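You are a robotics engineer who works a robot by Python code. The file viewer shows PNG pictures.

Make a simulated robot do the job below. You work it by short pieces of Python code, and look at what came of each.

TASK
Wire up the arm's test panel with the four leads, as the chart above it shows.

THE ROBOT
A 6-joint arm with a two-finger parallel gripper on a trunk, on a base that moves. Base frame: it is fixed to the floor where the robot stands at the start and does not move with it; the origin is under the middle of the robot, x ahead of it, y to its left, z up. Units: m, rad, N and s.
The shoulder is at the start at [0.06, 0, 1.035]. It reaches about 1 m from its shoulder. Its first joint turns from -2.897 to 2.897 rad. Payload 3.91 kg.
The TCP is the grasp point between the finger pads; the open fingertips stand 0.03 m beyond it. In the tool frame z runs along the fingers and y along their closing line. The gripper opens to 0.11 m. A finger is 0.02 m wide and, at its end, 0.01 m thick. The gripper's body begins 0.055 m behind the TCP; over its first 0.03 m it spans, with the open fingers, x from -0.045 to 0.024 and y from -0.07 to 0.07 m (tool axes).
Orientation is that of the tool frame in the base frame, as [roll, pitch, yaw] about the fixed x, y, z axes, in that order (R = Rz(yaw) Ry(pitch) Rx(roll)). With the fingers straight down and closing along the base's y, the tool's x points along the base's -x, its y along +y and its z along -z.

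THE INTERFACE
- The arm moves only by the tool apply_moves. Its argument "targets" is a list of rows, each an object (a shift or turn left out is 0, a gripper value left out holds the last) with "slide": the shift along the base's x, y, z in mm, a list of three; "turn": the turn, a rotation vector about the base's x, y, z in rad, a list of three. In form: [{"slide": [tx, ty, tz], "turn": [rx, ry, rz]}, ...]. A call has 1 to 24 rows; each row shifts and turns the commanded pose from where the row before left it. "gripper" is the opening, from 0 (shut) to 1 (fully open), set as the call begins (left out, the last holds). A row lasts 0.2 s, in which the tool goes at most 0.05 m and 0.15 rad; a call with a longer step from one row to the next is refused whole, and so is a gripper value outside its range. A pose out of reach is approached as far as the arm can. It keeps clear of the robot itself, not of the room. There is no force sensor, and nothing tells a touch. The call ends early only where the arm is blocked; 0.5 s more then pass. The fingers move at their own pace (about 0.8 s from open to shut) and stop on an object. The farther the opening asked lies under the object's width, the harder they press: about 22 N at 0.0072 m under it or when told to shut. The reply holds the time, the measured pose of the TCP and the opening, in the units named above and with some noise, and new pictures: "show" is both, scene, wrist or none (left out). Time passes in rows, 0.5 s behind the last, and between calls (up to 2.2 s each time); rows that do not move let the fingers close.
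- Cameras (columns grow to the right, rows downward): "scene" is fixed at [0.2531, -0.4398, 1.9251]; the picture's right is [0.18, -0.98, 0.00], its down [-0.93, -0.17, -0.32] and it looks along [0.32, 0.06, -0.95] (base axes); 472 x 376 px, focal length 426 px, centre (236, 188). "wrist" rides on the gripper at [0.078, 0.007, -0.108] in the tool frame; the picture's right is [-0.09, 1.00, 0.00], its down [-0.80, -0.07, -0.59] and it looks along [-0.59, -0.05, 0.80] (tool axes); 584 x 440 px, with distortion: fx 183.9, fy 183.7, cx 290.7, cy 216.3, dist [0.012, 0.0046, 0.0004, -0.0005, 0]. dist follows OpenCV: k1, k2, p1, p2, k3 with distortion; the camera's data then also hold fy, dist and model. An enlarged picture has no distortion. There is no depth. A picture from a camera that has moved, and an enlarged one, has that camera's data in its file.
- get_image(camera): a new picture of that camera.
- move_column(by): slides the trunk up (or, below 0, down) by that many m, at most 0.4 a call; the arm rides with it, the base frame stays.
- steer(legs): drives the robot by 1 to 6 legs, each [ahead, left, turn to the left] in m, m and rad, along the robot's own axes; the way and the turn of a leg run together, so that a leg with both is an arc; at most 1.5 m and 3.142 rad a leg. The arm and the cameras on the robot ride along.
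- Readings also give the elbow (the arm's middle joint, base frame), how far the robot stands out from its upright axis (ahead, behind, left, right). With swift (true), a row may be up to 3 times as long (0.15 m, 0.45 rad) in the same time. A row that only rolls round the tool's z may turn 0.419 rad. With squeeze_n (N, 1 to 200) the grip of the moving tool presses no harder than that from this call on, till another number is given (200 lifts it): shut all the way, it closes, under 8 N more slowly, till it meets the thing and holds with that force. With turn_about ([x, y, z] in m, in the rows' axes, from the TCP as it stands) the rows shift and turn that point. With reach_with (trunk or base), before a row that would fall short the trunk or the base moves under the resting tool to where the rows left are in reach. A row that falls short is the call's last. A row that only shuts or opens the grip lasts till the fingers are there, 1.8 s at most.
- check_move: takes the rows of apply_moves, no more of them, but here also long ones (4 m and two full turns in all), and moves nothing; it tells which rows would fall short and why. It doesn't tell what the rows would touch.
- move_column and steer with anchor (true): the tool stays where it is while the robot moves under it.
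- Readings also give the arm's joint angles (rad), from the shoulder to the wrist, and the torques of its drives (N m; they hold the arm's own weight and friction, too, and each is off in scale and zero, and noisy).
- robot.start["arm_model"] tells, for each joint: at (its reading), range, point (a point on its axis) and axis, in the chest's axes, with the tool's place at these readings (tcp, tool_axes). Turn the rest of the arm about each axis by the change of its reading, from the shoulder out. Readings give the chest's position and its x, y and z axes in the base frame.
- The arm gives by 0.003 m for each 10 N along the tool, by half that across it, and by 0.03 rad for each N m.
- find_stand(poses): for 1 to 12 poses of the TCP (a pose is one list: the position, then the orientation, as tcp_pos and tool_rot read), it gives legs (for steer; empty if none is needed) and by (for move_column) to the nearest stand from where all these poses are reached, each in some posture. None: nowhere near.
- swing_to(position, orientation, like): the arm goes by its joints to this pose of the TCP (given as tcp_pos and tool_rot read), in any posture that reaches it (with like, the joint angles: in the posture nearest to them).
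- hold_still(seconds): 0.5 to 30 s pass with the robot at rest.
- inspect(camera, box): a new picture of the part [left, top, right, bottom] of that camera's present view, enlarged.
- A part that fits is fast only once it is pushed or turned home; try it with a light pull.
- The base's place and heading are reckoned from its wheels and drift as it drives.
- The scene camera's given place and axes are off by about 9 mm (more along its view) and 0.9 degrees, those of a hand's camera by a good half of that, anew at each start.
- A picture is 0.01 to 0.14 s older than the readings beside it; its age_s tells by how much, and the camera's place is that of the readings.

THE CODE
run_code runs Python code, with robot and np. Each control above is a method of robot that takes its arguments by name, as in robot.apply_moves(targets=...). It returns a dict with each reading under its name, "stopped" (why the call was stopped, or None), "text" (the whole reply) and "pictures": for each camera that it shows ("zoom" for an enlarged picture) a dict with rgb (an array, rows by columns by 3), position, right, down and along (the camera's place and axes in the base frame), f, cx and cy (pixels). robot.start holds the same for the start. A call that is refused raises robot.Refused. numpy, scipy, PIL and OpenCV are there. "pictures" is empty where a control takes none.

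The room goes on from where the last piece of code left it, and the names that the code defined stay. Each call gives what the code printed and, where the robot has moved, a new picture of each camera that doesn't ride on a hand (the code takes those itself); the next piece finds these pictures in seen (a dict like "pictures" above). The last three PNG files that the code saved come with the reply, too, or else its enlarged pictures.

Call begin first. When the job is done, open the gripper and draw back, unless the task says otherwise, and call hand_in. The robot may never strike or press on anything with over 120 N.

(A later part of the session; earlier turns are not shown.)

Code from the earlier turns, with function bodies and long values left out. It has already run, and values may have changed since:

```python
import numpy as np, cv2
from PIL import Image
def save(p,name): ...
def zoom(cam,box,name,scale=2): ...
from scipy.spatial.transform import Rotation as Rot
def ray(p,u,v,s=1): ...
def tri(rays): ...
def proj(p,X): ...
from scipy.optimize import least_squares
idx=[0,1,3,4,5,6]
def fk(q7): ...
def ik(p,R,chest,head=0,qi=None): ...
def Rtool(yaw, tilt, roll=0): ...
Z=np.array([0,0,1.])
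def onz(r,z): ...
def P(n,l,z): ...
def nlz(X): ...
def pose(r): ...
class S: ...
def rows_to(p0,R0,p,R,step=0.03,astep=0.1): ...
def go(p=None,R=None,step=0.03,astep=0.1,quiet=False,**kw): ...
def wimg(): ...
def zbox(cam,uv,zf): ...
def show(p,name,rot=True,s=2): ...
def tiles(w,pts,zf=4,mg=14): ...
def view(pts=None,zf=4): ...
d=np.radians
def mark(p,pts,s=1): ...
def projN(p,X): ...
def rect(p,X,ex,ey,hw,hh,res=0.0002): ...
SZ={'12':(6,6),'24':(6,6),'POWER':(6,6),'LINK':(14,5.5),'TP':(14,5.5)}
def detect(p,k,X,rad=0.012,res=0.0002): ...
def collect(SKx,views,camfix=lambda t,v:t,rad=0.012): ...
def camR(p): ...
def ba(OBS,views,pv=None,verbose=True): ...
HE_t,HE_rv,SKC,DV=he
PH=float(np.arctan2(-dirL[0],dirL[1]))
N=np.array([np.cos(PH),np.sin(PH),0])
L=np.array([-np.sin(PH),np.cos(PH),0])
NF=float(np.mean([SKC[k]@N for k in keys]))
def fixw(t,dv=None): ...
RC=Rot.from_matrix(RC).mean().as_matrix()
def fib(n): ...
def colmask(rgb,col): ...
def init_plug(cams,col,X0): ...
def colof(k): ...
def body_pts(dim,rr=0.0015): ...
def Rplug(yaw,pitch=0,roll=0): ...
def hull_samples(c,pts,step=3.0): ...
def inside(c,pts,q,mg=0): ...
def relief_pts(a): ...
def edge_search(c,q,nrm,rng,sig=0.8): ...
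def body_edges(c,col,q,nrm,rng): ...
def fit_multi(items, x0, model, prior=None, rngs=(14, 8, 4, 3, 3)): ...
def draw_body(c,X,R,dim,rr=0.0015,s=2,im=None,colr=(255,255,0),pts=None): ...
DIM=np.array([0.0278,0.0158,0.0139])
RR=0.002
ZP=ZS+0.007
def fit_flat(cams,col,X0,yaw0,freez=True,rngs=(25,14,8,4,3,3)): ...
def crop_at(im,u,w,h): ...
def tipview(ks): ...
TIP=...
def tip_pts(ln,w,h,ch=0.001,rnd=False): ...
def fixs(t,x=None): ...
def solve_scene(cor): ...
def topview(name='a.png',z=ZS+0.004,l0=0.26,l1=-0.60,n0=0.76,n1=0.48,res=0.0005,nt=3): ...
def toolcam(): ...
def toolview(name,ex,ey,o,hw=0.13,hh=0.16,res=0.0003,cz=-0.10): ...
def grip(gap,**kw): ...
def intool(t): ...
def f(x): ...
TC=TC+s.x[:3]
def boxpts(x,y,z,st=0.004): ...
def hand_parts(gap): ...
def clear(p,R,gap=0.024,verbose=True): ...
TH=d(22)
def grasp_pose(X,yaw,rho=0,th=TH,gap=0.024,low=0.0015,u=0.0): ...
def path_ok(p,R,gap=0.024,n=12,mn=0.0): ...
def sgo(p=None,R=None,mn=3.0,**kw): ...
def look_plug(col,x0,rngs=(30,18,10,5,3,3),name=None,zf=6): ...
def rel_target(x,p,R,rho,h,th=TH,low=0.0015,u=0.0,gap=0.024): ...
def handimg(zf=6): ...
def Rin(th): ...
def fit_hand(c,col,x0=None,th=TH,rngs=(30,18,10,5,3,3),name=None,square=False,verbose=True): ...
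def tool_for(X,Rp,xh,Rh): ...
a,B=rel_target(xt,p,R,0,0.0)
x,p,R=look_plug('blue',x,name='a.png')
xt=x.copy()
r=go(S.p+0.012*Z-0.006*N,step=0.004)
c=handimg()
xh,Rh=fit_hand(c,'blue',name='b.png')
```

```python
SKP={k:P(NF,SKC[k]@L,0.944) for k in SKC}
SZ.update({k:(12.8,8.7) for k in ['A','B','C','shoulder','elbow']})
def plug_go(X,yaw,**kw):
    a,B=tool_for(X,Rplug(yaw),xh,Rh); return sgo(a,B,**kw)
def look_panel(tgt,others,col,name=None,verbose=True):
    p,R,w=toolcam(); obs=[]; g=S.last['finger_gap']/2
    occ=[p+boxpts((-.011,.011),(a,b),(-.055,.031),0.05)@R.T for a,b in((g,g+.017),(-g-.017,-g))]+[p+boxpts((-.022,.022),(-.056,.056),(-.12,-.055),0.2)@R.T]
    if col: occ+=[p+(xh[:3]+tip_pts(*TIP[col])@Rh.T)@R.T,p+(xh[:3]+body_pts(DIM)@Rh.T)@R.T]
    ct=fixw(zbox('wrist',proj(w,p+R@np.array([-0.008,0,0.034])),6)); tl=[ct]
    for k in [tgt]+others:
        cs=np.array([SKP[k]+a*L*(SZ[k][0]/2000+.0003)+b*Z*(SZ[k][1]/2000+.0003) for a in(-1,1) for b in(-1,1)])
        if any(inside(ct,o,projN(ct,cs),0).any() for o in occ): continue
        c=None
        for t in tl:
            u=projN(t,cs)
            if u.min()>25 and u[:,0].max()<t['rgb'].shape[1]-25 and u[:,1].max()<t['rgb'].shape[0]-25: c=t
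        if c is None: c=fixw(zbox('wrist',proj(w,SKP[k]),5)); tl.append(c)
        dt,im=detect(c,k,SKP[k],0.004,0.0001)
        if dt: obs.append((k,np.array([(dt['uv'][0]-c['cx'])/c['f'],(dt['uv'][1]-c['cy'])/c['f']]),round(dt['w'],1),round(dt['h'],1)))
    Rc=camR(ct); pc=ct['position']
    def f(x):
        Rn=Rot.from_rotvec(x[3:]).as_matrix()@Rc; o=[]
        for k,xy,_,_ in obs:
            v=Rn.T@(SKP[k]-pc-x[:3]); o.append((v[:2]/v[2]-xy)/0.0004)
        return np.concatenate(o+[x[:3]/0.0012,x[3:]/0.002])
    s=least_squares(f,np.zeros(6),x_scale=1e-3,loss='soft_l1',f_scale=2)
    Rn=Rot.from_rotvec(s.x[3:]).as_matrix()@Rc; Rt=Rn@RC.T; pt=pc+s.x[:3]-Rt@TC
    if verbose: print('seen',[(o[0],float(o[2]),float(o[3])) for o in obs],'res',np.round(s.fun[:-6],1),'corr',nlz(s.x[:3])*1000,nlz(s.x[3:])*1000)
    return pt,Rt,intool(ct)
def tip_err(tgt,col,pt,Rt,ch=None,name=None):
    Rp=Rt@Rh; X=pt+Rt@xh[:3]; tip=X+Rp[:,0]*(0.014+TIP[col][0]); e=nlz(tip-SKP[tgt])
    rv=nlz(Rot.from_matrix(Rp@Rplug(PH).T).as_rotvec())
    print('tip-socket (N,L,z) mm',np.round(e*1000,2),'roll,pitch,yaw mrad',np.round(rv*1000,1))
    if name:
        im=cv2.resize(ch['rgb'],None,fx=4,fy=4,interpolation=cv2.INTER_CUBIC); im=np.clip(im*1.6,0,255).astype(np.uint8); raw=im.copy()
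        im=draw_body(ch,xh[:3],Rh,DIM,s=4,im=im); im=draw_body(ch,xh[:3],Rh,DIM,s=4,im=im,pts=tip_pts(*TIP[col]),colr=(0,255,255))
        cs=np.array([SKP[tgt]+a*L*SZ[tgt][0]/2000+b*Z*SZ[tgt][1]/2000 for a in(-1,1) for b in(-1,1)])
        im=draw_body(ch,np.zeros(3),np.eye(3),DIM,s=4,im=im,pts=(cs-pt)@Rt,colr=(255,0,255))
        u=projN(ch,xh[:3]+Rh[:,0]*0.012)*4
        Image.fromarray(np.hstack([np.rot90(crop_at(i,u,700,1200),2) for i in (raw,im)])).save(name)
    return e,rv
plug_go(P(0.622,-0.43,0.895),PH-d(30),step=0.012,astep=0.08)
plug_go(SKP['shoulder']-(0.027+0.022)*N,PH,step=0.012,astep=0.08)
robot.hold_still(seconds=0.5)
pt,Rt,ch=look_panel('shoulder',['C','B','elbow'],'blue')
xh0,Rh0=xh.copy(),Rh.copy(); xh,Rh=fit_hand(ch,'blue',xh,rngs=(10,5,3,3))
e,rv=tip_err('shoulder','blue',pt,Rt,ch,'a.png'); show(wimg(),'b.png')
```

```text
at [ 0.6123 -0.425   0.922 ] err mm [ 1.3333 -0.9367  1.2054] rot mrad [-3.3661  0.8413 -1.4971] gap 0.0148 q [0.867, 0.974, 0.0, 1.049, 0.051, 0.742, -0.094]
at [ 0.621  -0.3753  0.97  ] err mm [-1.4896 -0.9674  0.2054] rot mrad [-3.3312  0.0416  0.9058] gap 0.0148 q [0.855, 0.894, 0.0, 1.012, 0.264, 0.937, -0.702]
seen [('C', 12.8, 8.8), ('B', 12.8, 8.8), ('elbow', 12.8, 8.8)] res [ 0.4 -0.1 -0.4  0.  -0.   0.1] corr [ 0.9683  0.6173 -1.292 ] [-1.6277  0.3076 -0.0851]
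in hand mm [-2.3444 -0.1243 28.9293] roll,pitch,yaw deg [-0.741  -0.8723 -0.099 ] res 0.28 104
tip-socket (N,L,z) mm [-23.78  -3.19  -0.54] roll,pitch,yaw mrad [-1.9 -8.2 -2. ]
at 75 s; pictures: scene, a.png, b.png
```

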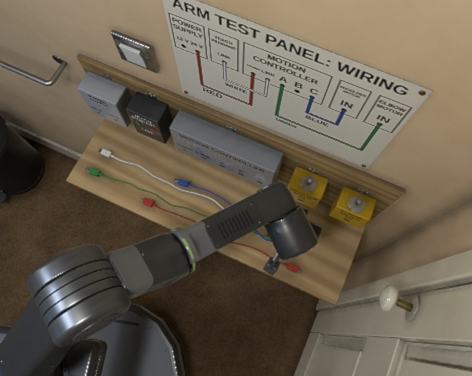

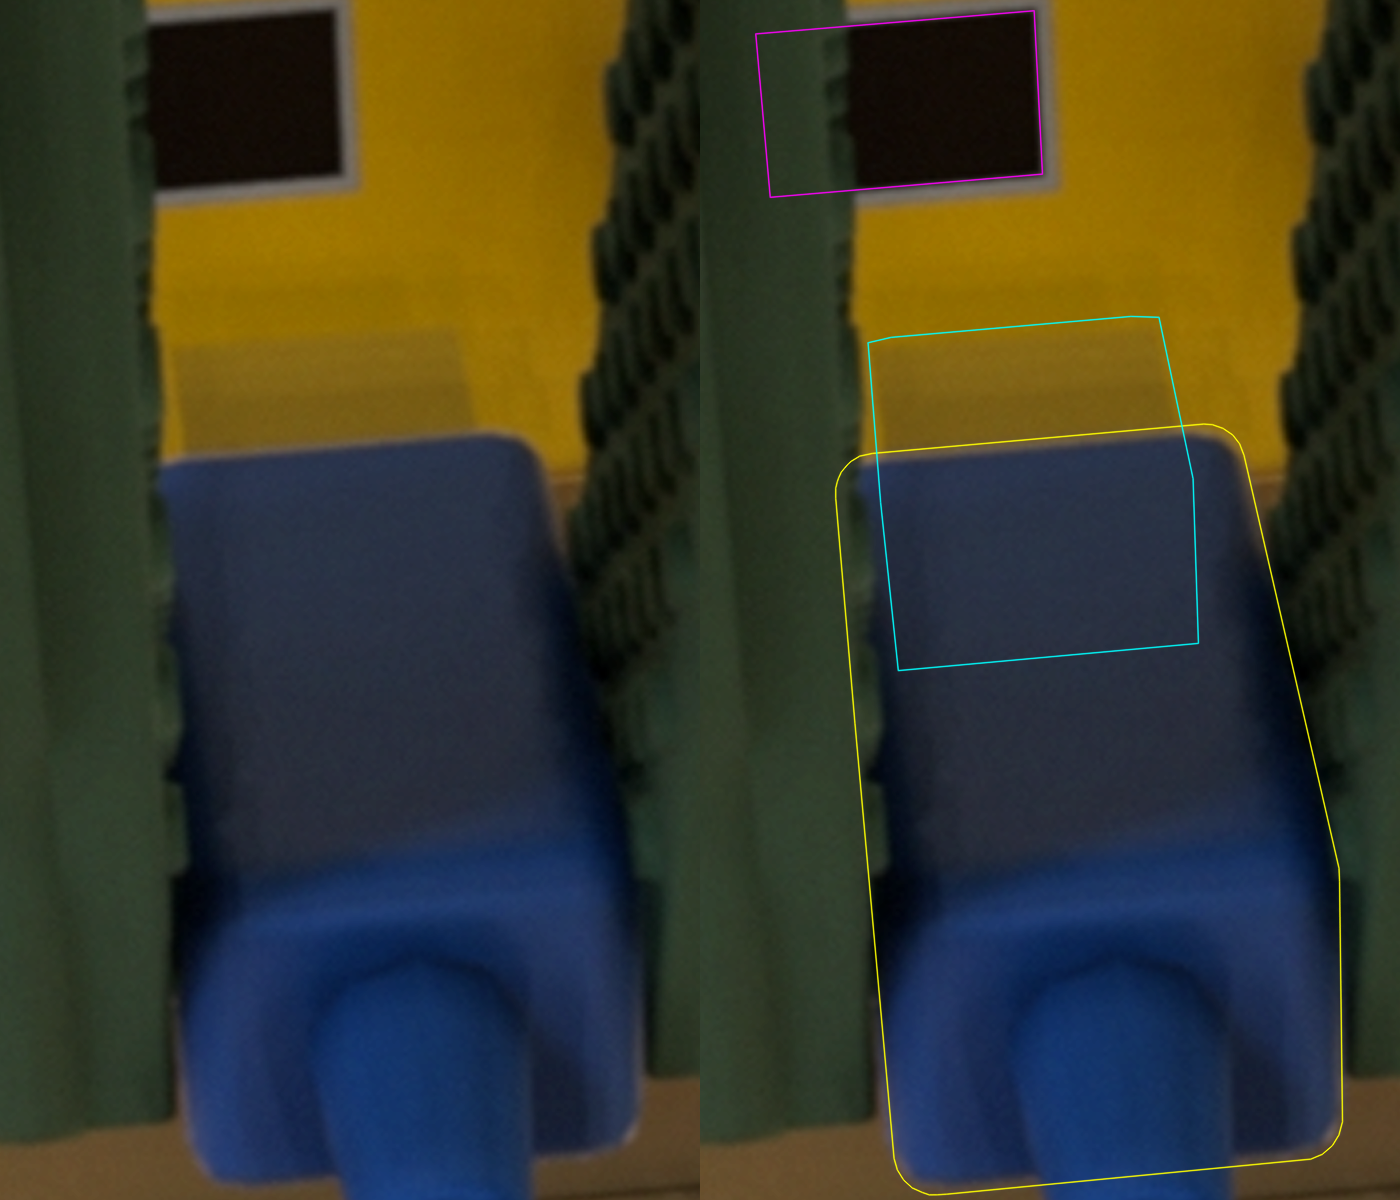

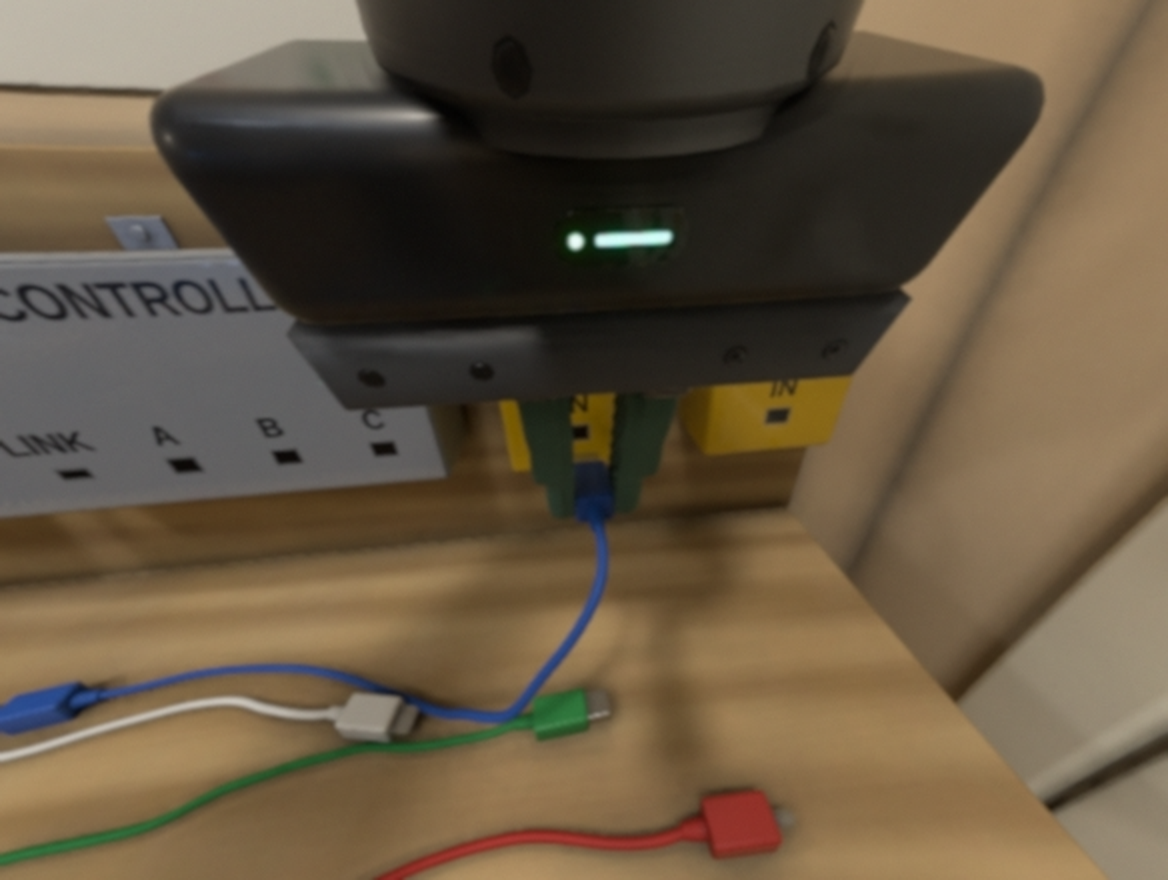

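```python
def dbg_edges(c,col,xh,Rh,name):
    i0,i1,f,q,nrm=hull_samples(c,xh[:3]+body_pts(DIM,RR)@Rh.T); e,ok=body_edges(c,col,q,nrm,5)
    ok&=~inside(c,xh[:3]+relief_pts(DIM[0])@Rh.T,q,3); ok&=~c['occ'](q)
    s=7; im=np.clip(cv2.resize(c['rgb'],None,fx=s,fy=s,interpolation=cv2.INTER_CUBIC)*1.8,0,255).astype(np.uint8)
    for a,b,o in zip(q,e,ok):
        cv2.circle(im,tuple(np.round((a+.5)*s-.5).astype(int).tolist()),1,(255,255,0),-1)
        if o: cv2.circle(im,tuple(np.round((b+.5)*s-.5).astype(int).tolist()),2,(255,0,0),-1)
    Image.fromarray(np.rot90(crop_at(im,projN(c,xh[:3]+Rh[:,0]*0.004)*s,1100,1700),2)).save(name)
    print(np.round(((e-q)*nrm).sum(1)[ok],1))
dbg_edges(ch,'blue',xh,Rh,'a.png')
```

```text
[ 0.   0.5  0.5  0.3 -0.5 -0.5 -0.3 -0.5 -0.5 -0.5 -0.8  0.   0.5  0.5  0.3  0.3  0.3  0.   0.   0.3  0.   0.   0.   0.   0.   0.   0.   0.   0.   0.   0.
  0.   0.   0.  -0.3 -0.3  0.   0.  -0.2 -0.2  0.   0.2  0.   0.3  0.3  0.  -0.3 -0.5 -0.8 -1.3 -2.  -1.5  0.5 -0.3  0.5  0.3  0.  -1.5 -2.5 -0.8 -0.5  0.
  1.3 -1.3 -1.  -1.3 -0.5 -0.3 -0.8 -1.5 -2.  -2.3 -3.3 -1.3 -2.  -3.  -3.5 -3.  -3.3 -2.  -2.   0.   0.8  0.8  1.   0.8  0.8  0.3  0.3  0.3  0.   0.   0.3
  0.3  0.3  0.3  0.5  0.7  0.2  0. ]
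at 75 s; pictures: a.png
```

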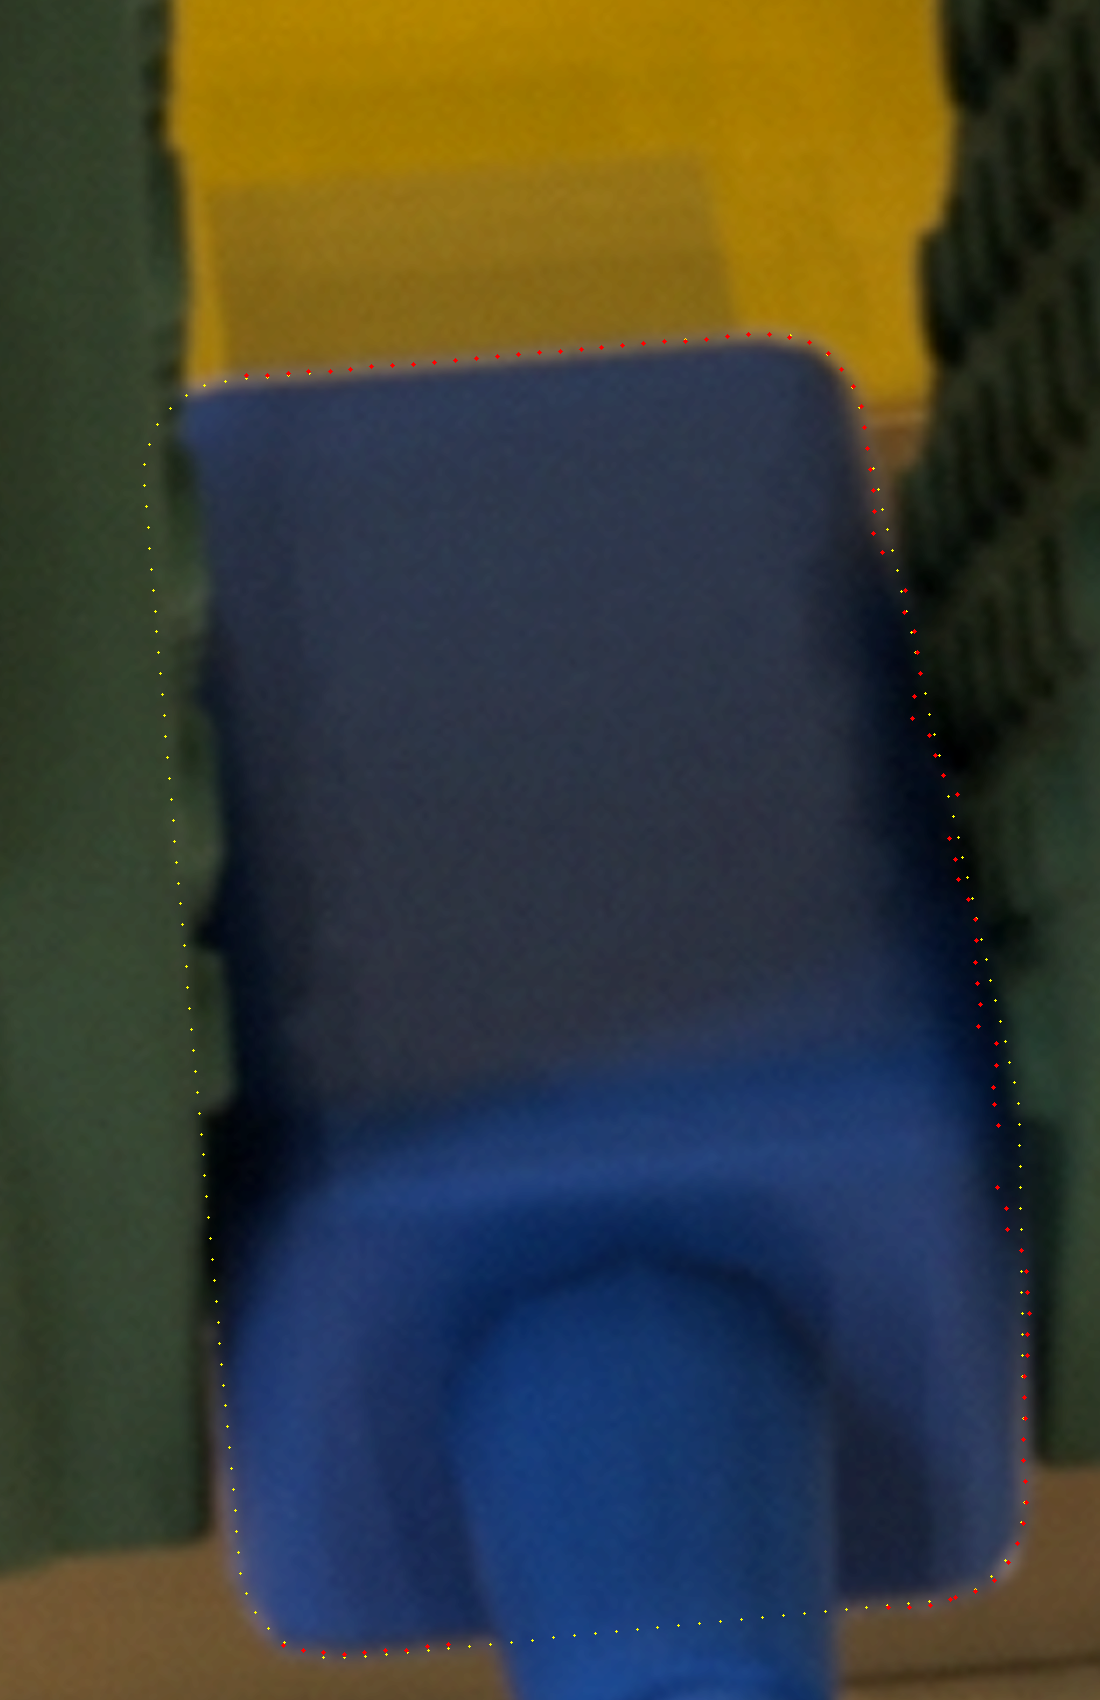

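```python
def fit_hand(c,col,x0=None,th=TH,rngs=(30,18,10,5,3,3),name=None,square=True,verbose=True):
    g=S.last['finger_gap']/2
    fl=boxpts((-.011,.011),(g-.0003,g+.017),(-.055,.031),0.05)
    vmin=projN(c,np.array([0.010,g,0.0265]))[1]
    c['occ']=lambda q:inside(c,fl,q,3)&(q[:,1]>vmin)
    if x0 is None: x0=np.array([0.001,0,0.029,0,0,0])
    sr=0.01 if square else 0.2
    pr=lambda x:np.array([x[1]/(0.0005 if square else 0.003),x[3]/sr,x[4]/0.03,x[5]/sr])
    x,s,corr=fit_multi([(0,col,c)],x0,lambda x,k:(x[:3],Rin(th)@Rplug(x[5],x[4],x[3]),DIM,RR),pr,rngs)
    Rp=Rin(th)@Rplug(x[5],x[4],x[3])
    if verbose: print('in hand mm',np.round(x[:3]*1000,2),'roll,pitch,yaw deg',np.round(np.degrees(x[3:]),2),'res',round(np.median(np.abs(s.fun)),2),len(s.fun),'tip',np.round((x[:3]+Rp[:,0]*(0.014+TIP[col][0]))*1000,2))
    if name:
        im=draw_body(c,x[:3],Rp,DIM); im=draw_body(c,x[:3],Rp,DIM,im=im,pts=tip_pts(*TIP[col]),colr=(0,180,180))
        Image.fromarray(np.rot90(np.clip(im*1.4,0,255).astype(np.uint8),2)).save(name)
    return x,Rp
fit_hand(c,'blue',xh,rngs=(10,5,3,3))
xh,Rh=fit_hand(ch,'blue',xh,rngs=(10,5,3,3))
e,rv=tip_err('shoulder','blue',pt,Rt)
def vec(v): return v[0]*N+v[1]*L+v[2]*Z
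def adjust(e,rv,gapN,col,rot=True,step=0.003):
    dp=vec(np.array([gapN,0,0])-e); R=S.R
    if rot:
        Q=Rot.from_rotvec(-vec(rv)).as_matrix(); t=S.R@(xh[:3]+Rh[:,0]*(0.014+TIP[col][0])); dp=dp+t-Q@t; R=Q@S.R
    r=go(S.p+dp,R,step=step,quiet=True); print('moved',np.round(nlz(dp)*1000,2),'tq',r['joint torques'],'gap',r['finger_gap']); return r
def meas(tgt,others,col,name=None,refit=False):
    global xh,Rh,pt,Rt,ch
    pt,Rt,ch=look_panel(tgt,others,col)
    x_,R_=fit_hand(ch,col,xh,rngs=(10,5,3,3))
    if refit: xh,Rh=x_,R_
    return tip_err(tgt,col,pt,Rt,ch,name)
OT=['C','B','elbow']
adjust(e,rv,-0.010,'blue'); e,rv=meas('shoulder',OT,'blue')
adjust(e,rv,-0.004,'blue',False); e,rv=meas('shoulder',OT,'blue','a.png')
```

```text
in hand mm [-2.19 -0.06 28.71] roll,pitch,yaw deg [-0.83 -0.41  0.  ] res 0.2 114 tip [-27.29  -0.06  38.64]
in hand mm [-2.06 -0.05 28.41] roll,pitch,yaw deg [-0.56 -0.45 -0.08] res 0.31 111 tip [-27.17  -0.08  38.33]
tip-socket (N,L,z) mm [-24.24  -3.1   -0.37] roll,pitch,yaw mrad [ 1.2 -0.8 -1.5]
moved [14.26  3.07  0.4 ] tq [-0.81, -27.56, 0.14, -4.72, -0.63, -0.26, 0.08] gap 0.0148
seen [('C', 12.8, 8.8), ('B', 12.7, 8.7), ('elbow', 12.8, 8.7)] res [-0.   0.4  0.  -0.3 -0.  -0.1] corr [-0.0331 -0.1622  0.1703] [-0.1647 -0.0683  0.1434]
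in hand mm [-2.03 -0.05 28.32] roll,pitch,yaw deg [-0.49 -0.5  -0.04] res 0.24 112 tip [-27.15  -0.07  38.21]
tip-socket (N,L,z) mm [-9.65 -0.09  0.65] roll,pitch,yaw mrad [ 0.7 -0.5 -2.1]
moved [ 5.65  0.09 -0.65] tq [-1.18, -27.34, 0.12, -4.92, -0.58, -0.33, 0.1] gap 0.0148
seen [('C', 12.8, 8.8), ('B', 12.7, 8.7), ('elbow', 12.8, 8.8)] res [-0.2  0.1  0.1 -0.1  0.   0. ] corr [ 0.6252 -0.9535 -0.0064] [-0.625  -0.1673  0.3172]
in hand mm [-2.05 -0.04 28.37] roll,pitch,yaw deg [-0.14 -0.49  0.25] res 0.25 113 tip [-27.17   0.08  38.27]
tip-socket (N,L,z) mm [-4.6   0.13  0.29] roll,pitch,yaw mrad [ 0.4 -1.9 -2.5]
at 77 s; pictures: scene, a.png
```

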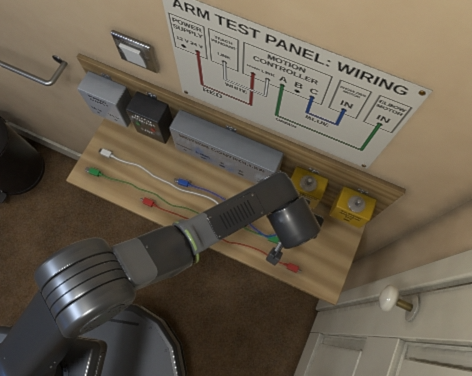

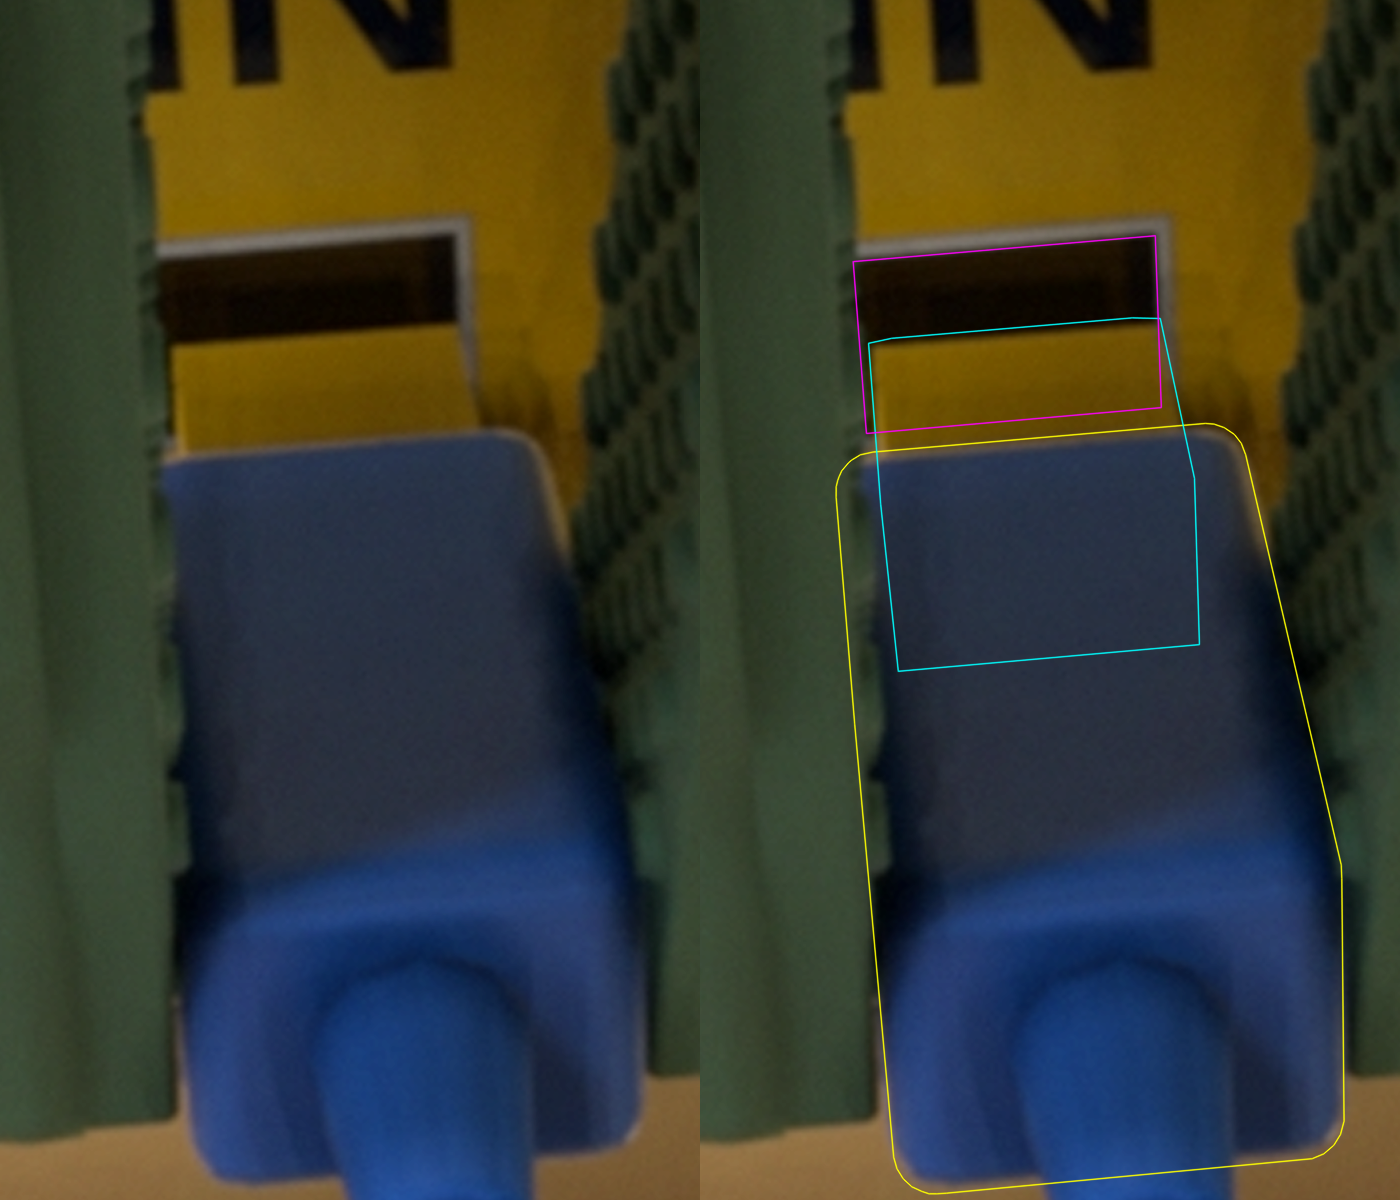

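```python
def jac(q,off):
    q=np.array(q,float); p,R=fk(q); p=p+R@off; J=[]
    for i in idx:
        q2=q.copy(); q2[i]+=1e-5; a,B=fk(q2); J.append((a+B@off-p)/1e-5)
    return np.array(J)
def force(r,r0):
    J=jac(r['joint angles'],xh[:3]+Rh[:,0]*0.02); dt=(np.array(r['joint torques'])-np.array(r0['joint torques']))[idx]
    wt=1/np.array([0.3,0.7,0.3,0.12,0.12,0.05]); F=np.linalg.lstsq(J*wt[:,None],dt*wt,rcond=None)[0]
    print('push force est (N,L,z)',np.round(nlz(F),1)); return nlz(F)
r0=S.last
r=adjust(e*[1,0.7,0.7],rv,0.001,'blue',False,step=0.0015); force(r,r0); e,rv=meas('shoulder',OT,'blue','a.png')
r=go(S.p+0.004*N,step=0.001,quiet=True); force(r,r0); e,rv=meas('shoulder',OT,'blue','b.png')
```

```text
moved [ 5.6  -0.09 -0.2 ] tq [-0.99, -28.03, 0.12, -4.91, -0.64, -0.22, 0.08] gap 0.0148
push force est (N,L,z) [-1.   0.3  1. ]
seen [('C', 12.8, 8.8), ('B', 12.9, 8.8), ('elbow', 12.9, 8.9)] res [ 0.  -0.1 -0.1  0.1  0.  -0. ] corr [ 0.6221  0.2452 -0.9287] [ 0.1584  0.2021 -0.1905]
in hand mm [-2.29  0.06 28.79] roll,pitch,yaw deg [-0.03 -0.66  0.86] res 0.34 107 tip [-27.44   0.47  38.61]
tip-socket (N,L,z) mm [ 1.17 -0.43 -0.64] roll,pitch,yaw mrad [ 0.7 -0.6 -2.9]
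push force est (N,L,z) [ 3.4 -0.3 -0.4]
seen [('C', 12.8, 8.8), ('B', 12.7, 8.8), ('elbow', 13.0, 9.1)] res [ 0.2 -0.1 -0.1  0.1 -0.   0. ] corr [-0.2731  0.2343 -1.0799] [-0.3004  0.4934 -0.3605]
in hand mm [-2.25  0.1  28.59] roll,pitch,yaw deg [ 0.21 -1.54  1.13] res 0.36 113 tip [-27.54   0.63  38.03]
tip-socket (N,L,z) mm [ 4.   -0.06 -0.38] roll,pitch,yaw mrad [1.7 3.4 6.5]
at 79 s; pictures: scene, a.png, b.png
```

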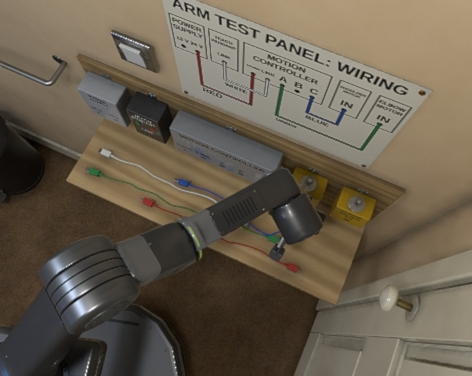

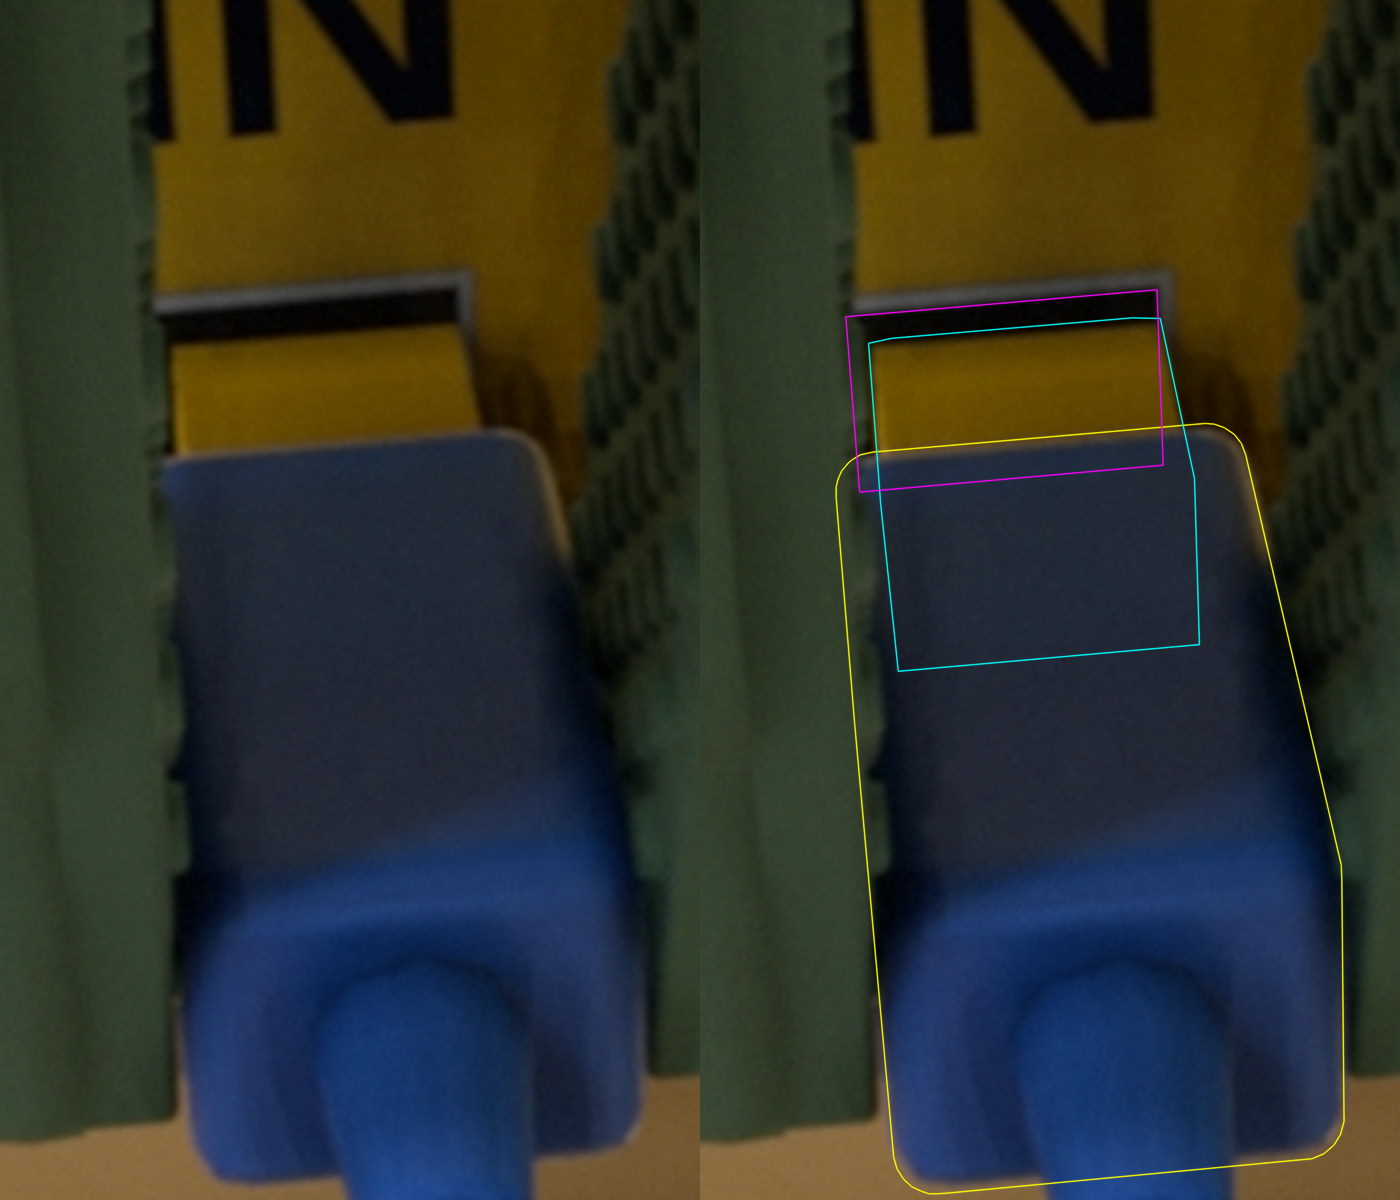

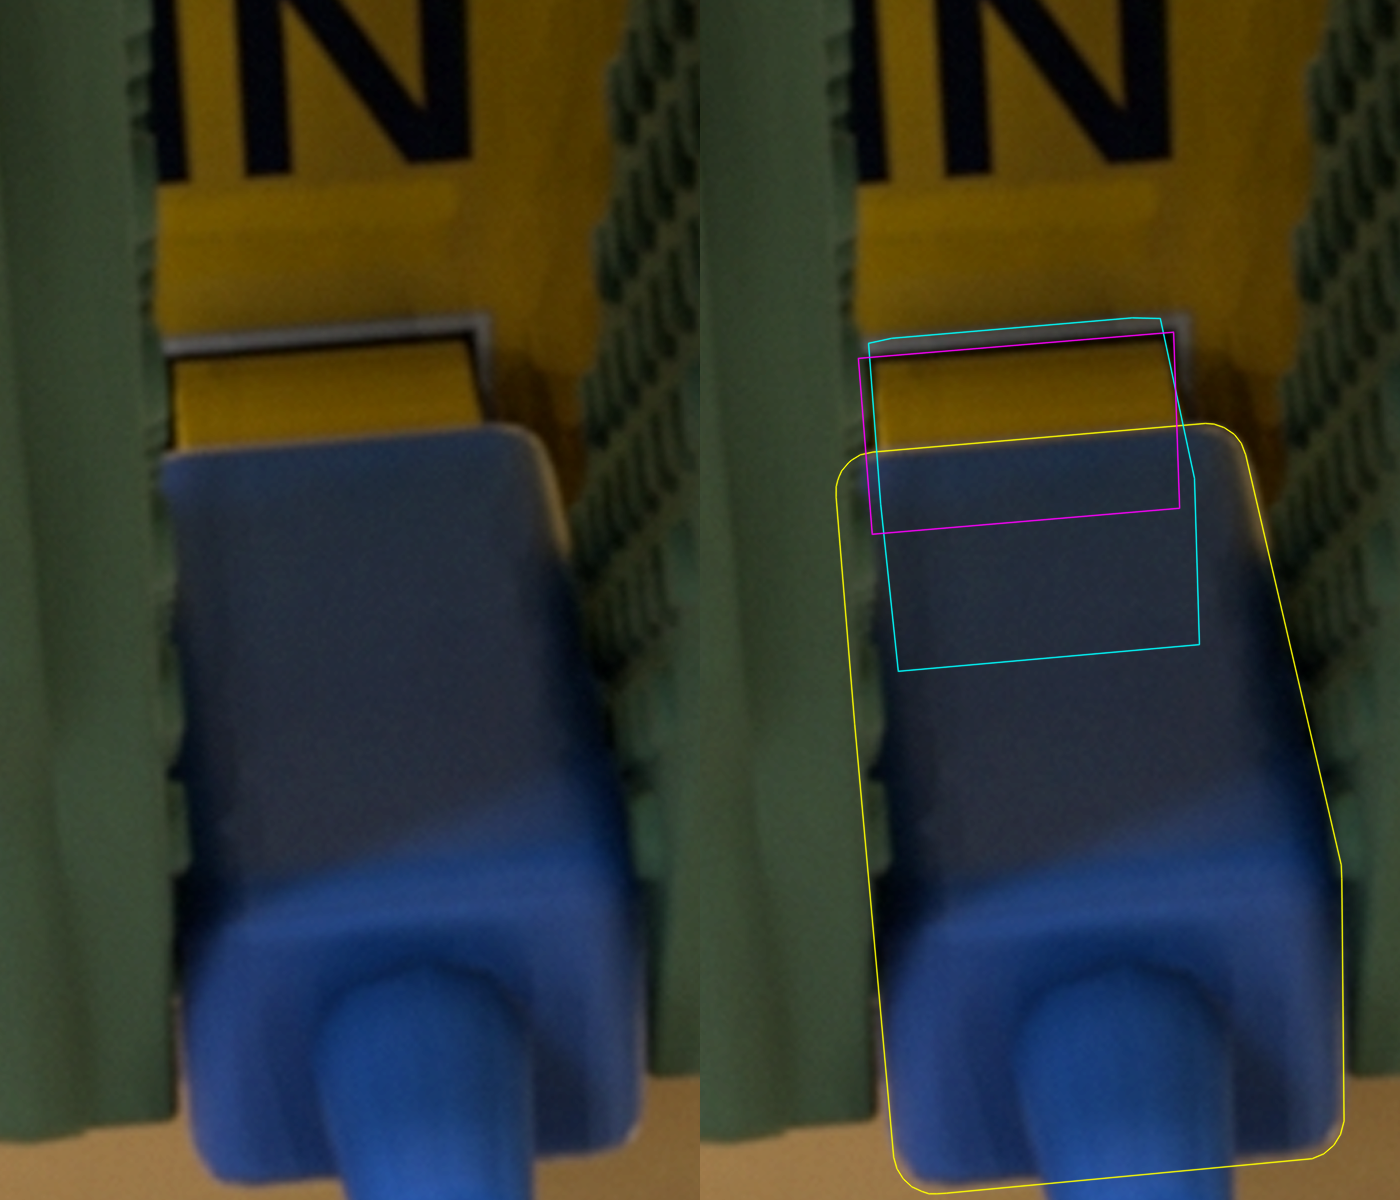

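```python
r=go(S.p+0.004*N+0.0006*Z,step=0.001,quiet=True); force(r,r0); e,rv=meas('shoulder',OT,'blue','a.png')
r=go(S.p+0.003*N,step=0.001,quiet=True); force(r,r0); e,rv=meas('shoulder',OT,'blue','b.png')
```

```text
push force est (N,L,z) [ 5.6 -0.1 -0.7]
seen [('C', 12.8, 8.8), ('B', 12.8, 8.7), ('elbow', 13.0, 9.1)] res [ 0.   0.  -0.1  0.  -0.  -0. ] corr [-0.0475 -1.2702 -0.3417] [-0.1382  0.1606 -1.2368]
in hand mm [-1.97  0.12 28.1 ] roll,pitch,yaw deg [-0.01 -0.84  1.08] res 0.33 110 tip [-27.14   0.63  37.85]
tip-socket (N,L,z) mm [ 7.02 -0.06 -0.37] roll,pitch,yaw mrad [2.2 4.9 5.1]
push force est (N,L,z) [10.2 -1.6 -1.1]
seen [('C', 12.9, 8.8), ('B', 12.8, 8.8), ('elbow', 13.1, 9.1)] res [ 0.3  0.  -0.3  0.  -0.1 -0. ] corr [ 0.5428 -0.1788  0.5254] [-0.3043 -0.3603 -1.4657]
in hand mm [-2.17  0.12 28.46] roll,pitch,yaw deg [-0.05 -1.08  1.  ] res 0.36 107 tip [-27.38   0.6   38.1 ]
tip-socket (N,L,z) mm [ 8.43 -0.14 -0.38] roll,pitch,yaw mrad [3.8 9.3 6.3]
at 81 s; pictures: scene, a.png, b.png
```

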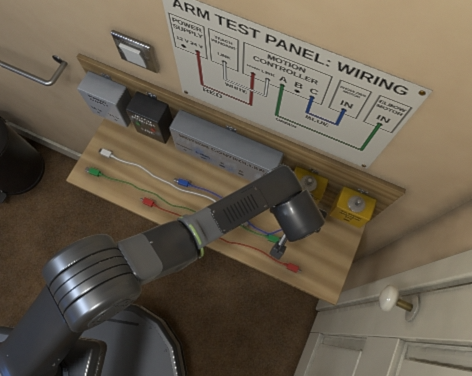

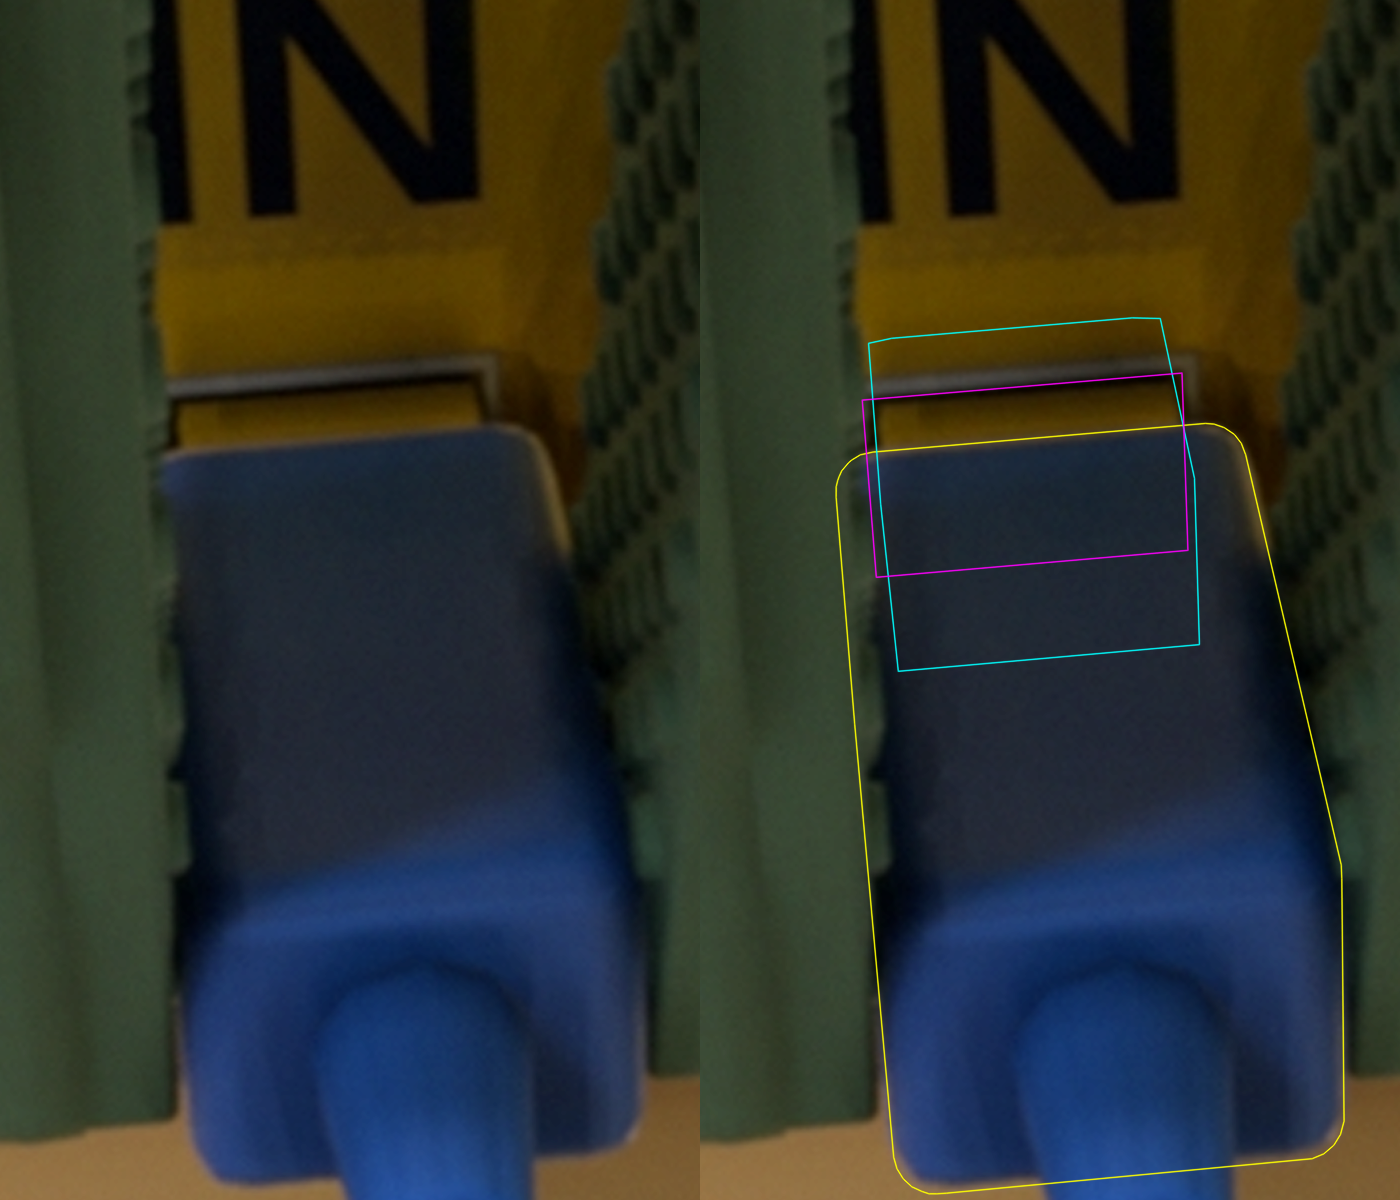

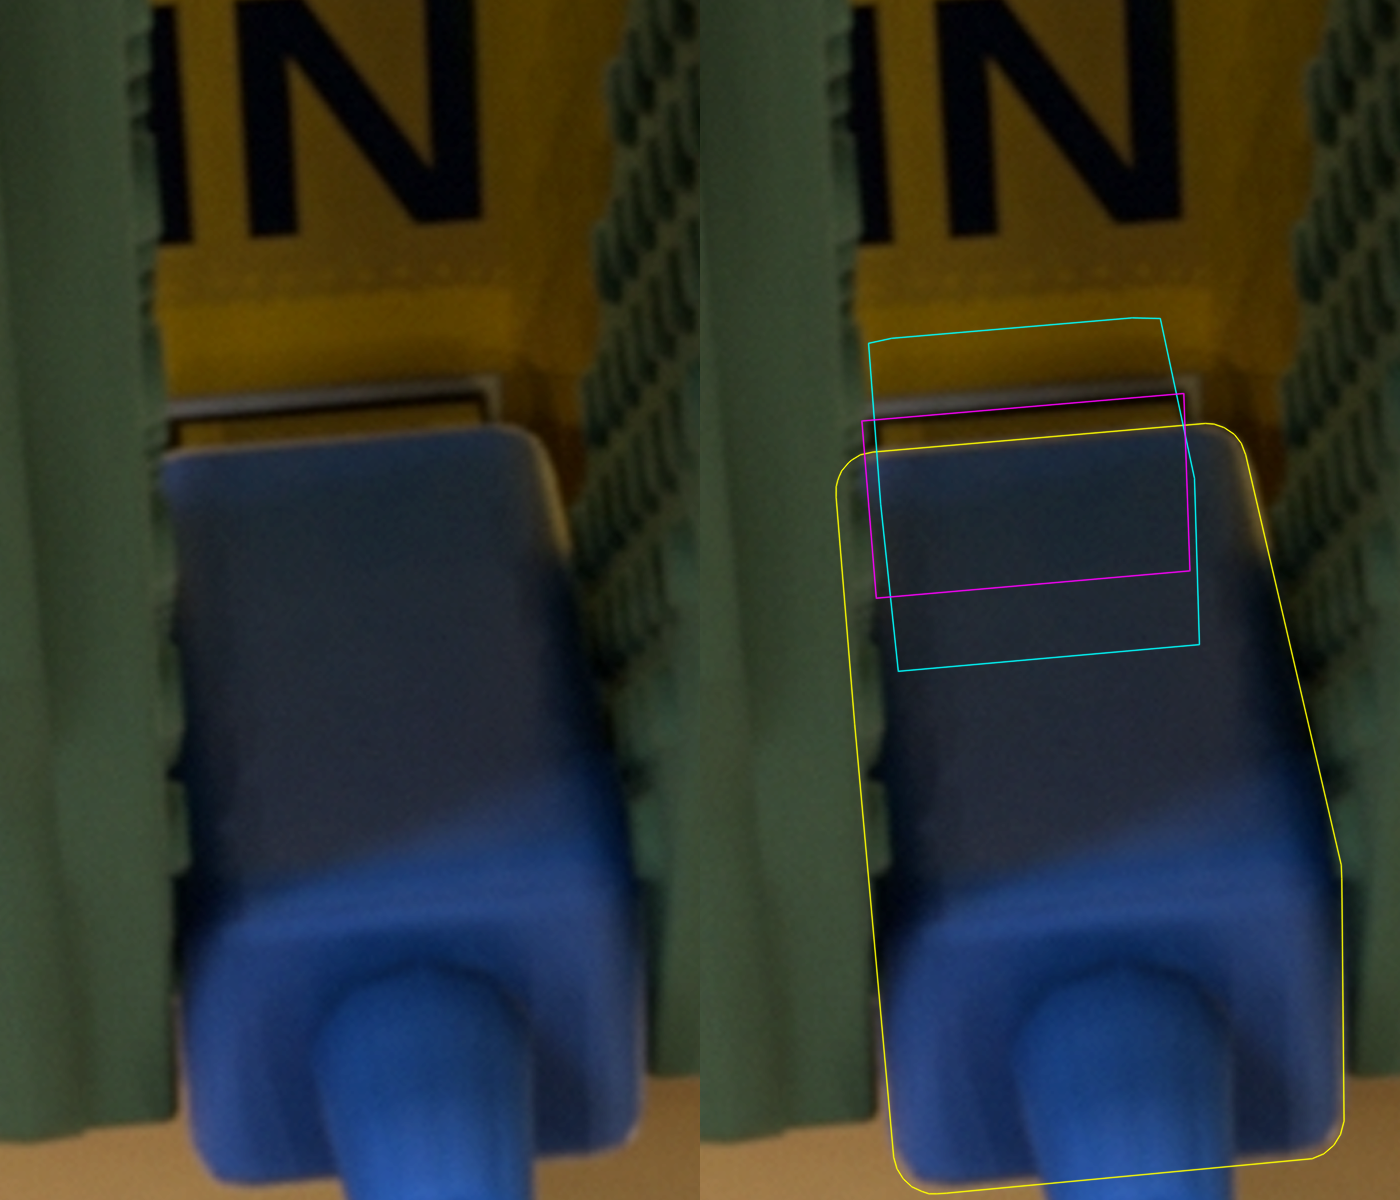

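```python
r=go(S.p+0.0025*N+0.0003*Z,step=0.001,quiet=True); force(r,r0); e,rv=meas('shoulder',OT,'blue','a.png')
r=go(S.p+0.0025*N+0.0003*Z,step=0.001,quiet=True); force(r,r0); e,rv=meas('shoulder',OT,'blue','b.png')
```

```text
push force est (N,L,z) [ 9.6 -0.6 -0.6]
seen [('C', 12.8, 8.8), ('B', 12.8, 8.8), ('elbow', 13.1, 9.1)] res [-0.  0. -0. -0.  0.  0.] corr [ 0.8004 -0.8402 -0.3065] [-0.4107 -0.0978 -0.4512]
in hand mm [-1.87  0.15 27.89] roll,pitch,yaw deg [-2.35  0.36  0.09] res 0.37 103 tip [-26.84   0.19  38.16]
tip-socket (N,L,z) mm [11.24 -0.1  -0.34] roll,pitch,yaw mrad [3.1 8.2 5.4]
push force est (N,L,z) [11.4 -0.6  0.6]
seen [('C', 12.9, 8.7), ('B', 12.8, 8.8), ('elbow', 13.1, 9.1)] res [ 0.2 -0.2 -0.2  0.2 -0.  -0. ] corr [ 0.5235 -0.6214 -1.445 ] [ 0.1352  0.3375 -1.6925]
in hand mm [-1.89  0.15 27.94] roll,pitch,yaw deg [-1.63 -0.04  0.41] res 0.41 108 tip [-26.93   0.35  38.04]
tip-socket (N,L,z) mm [13.19 -0.15 -0.36] roll,pitch,yaw mrad [ 4.  11.3  6.5]
at 83 s; pictures: scene, a.png, b.png
```

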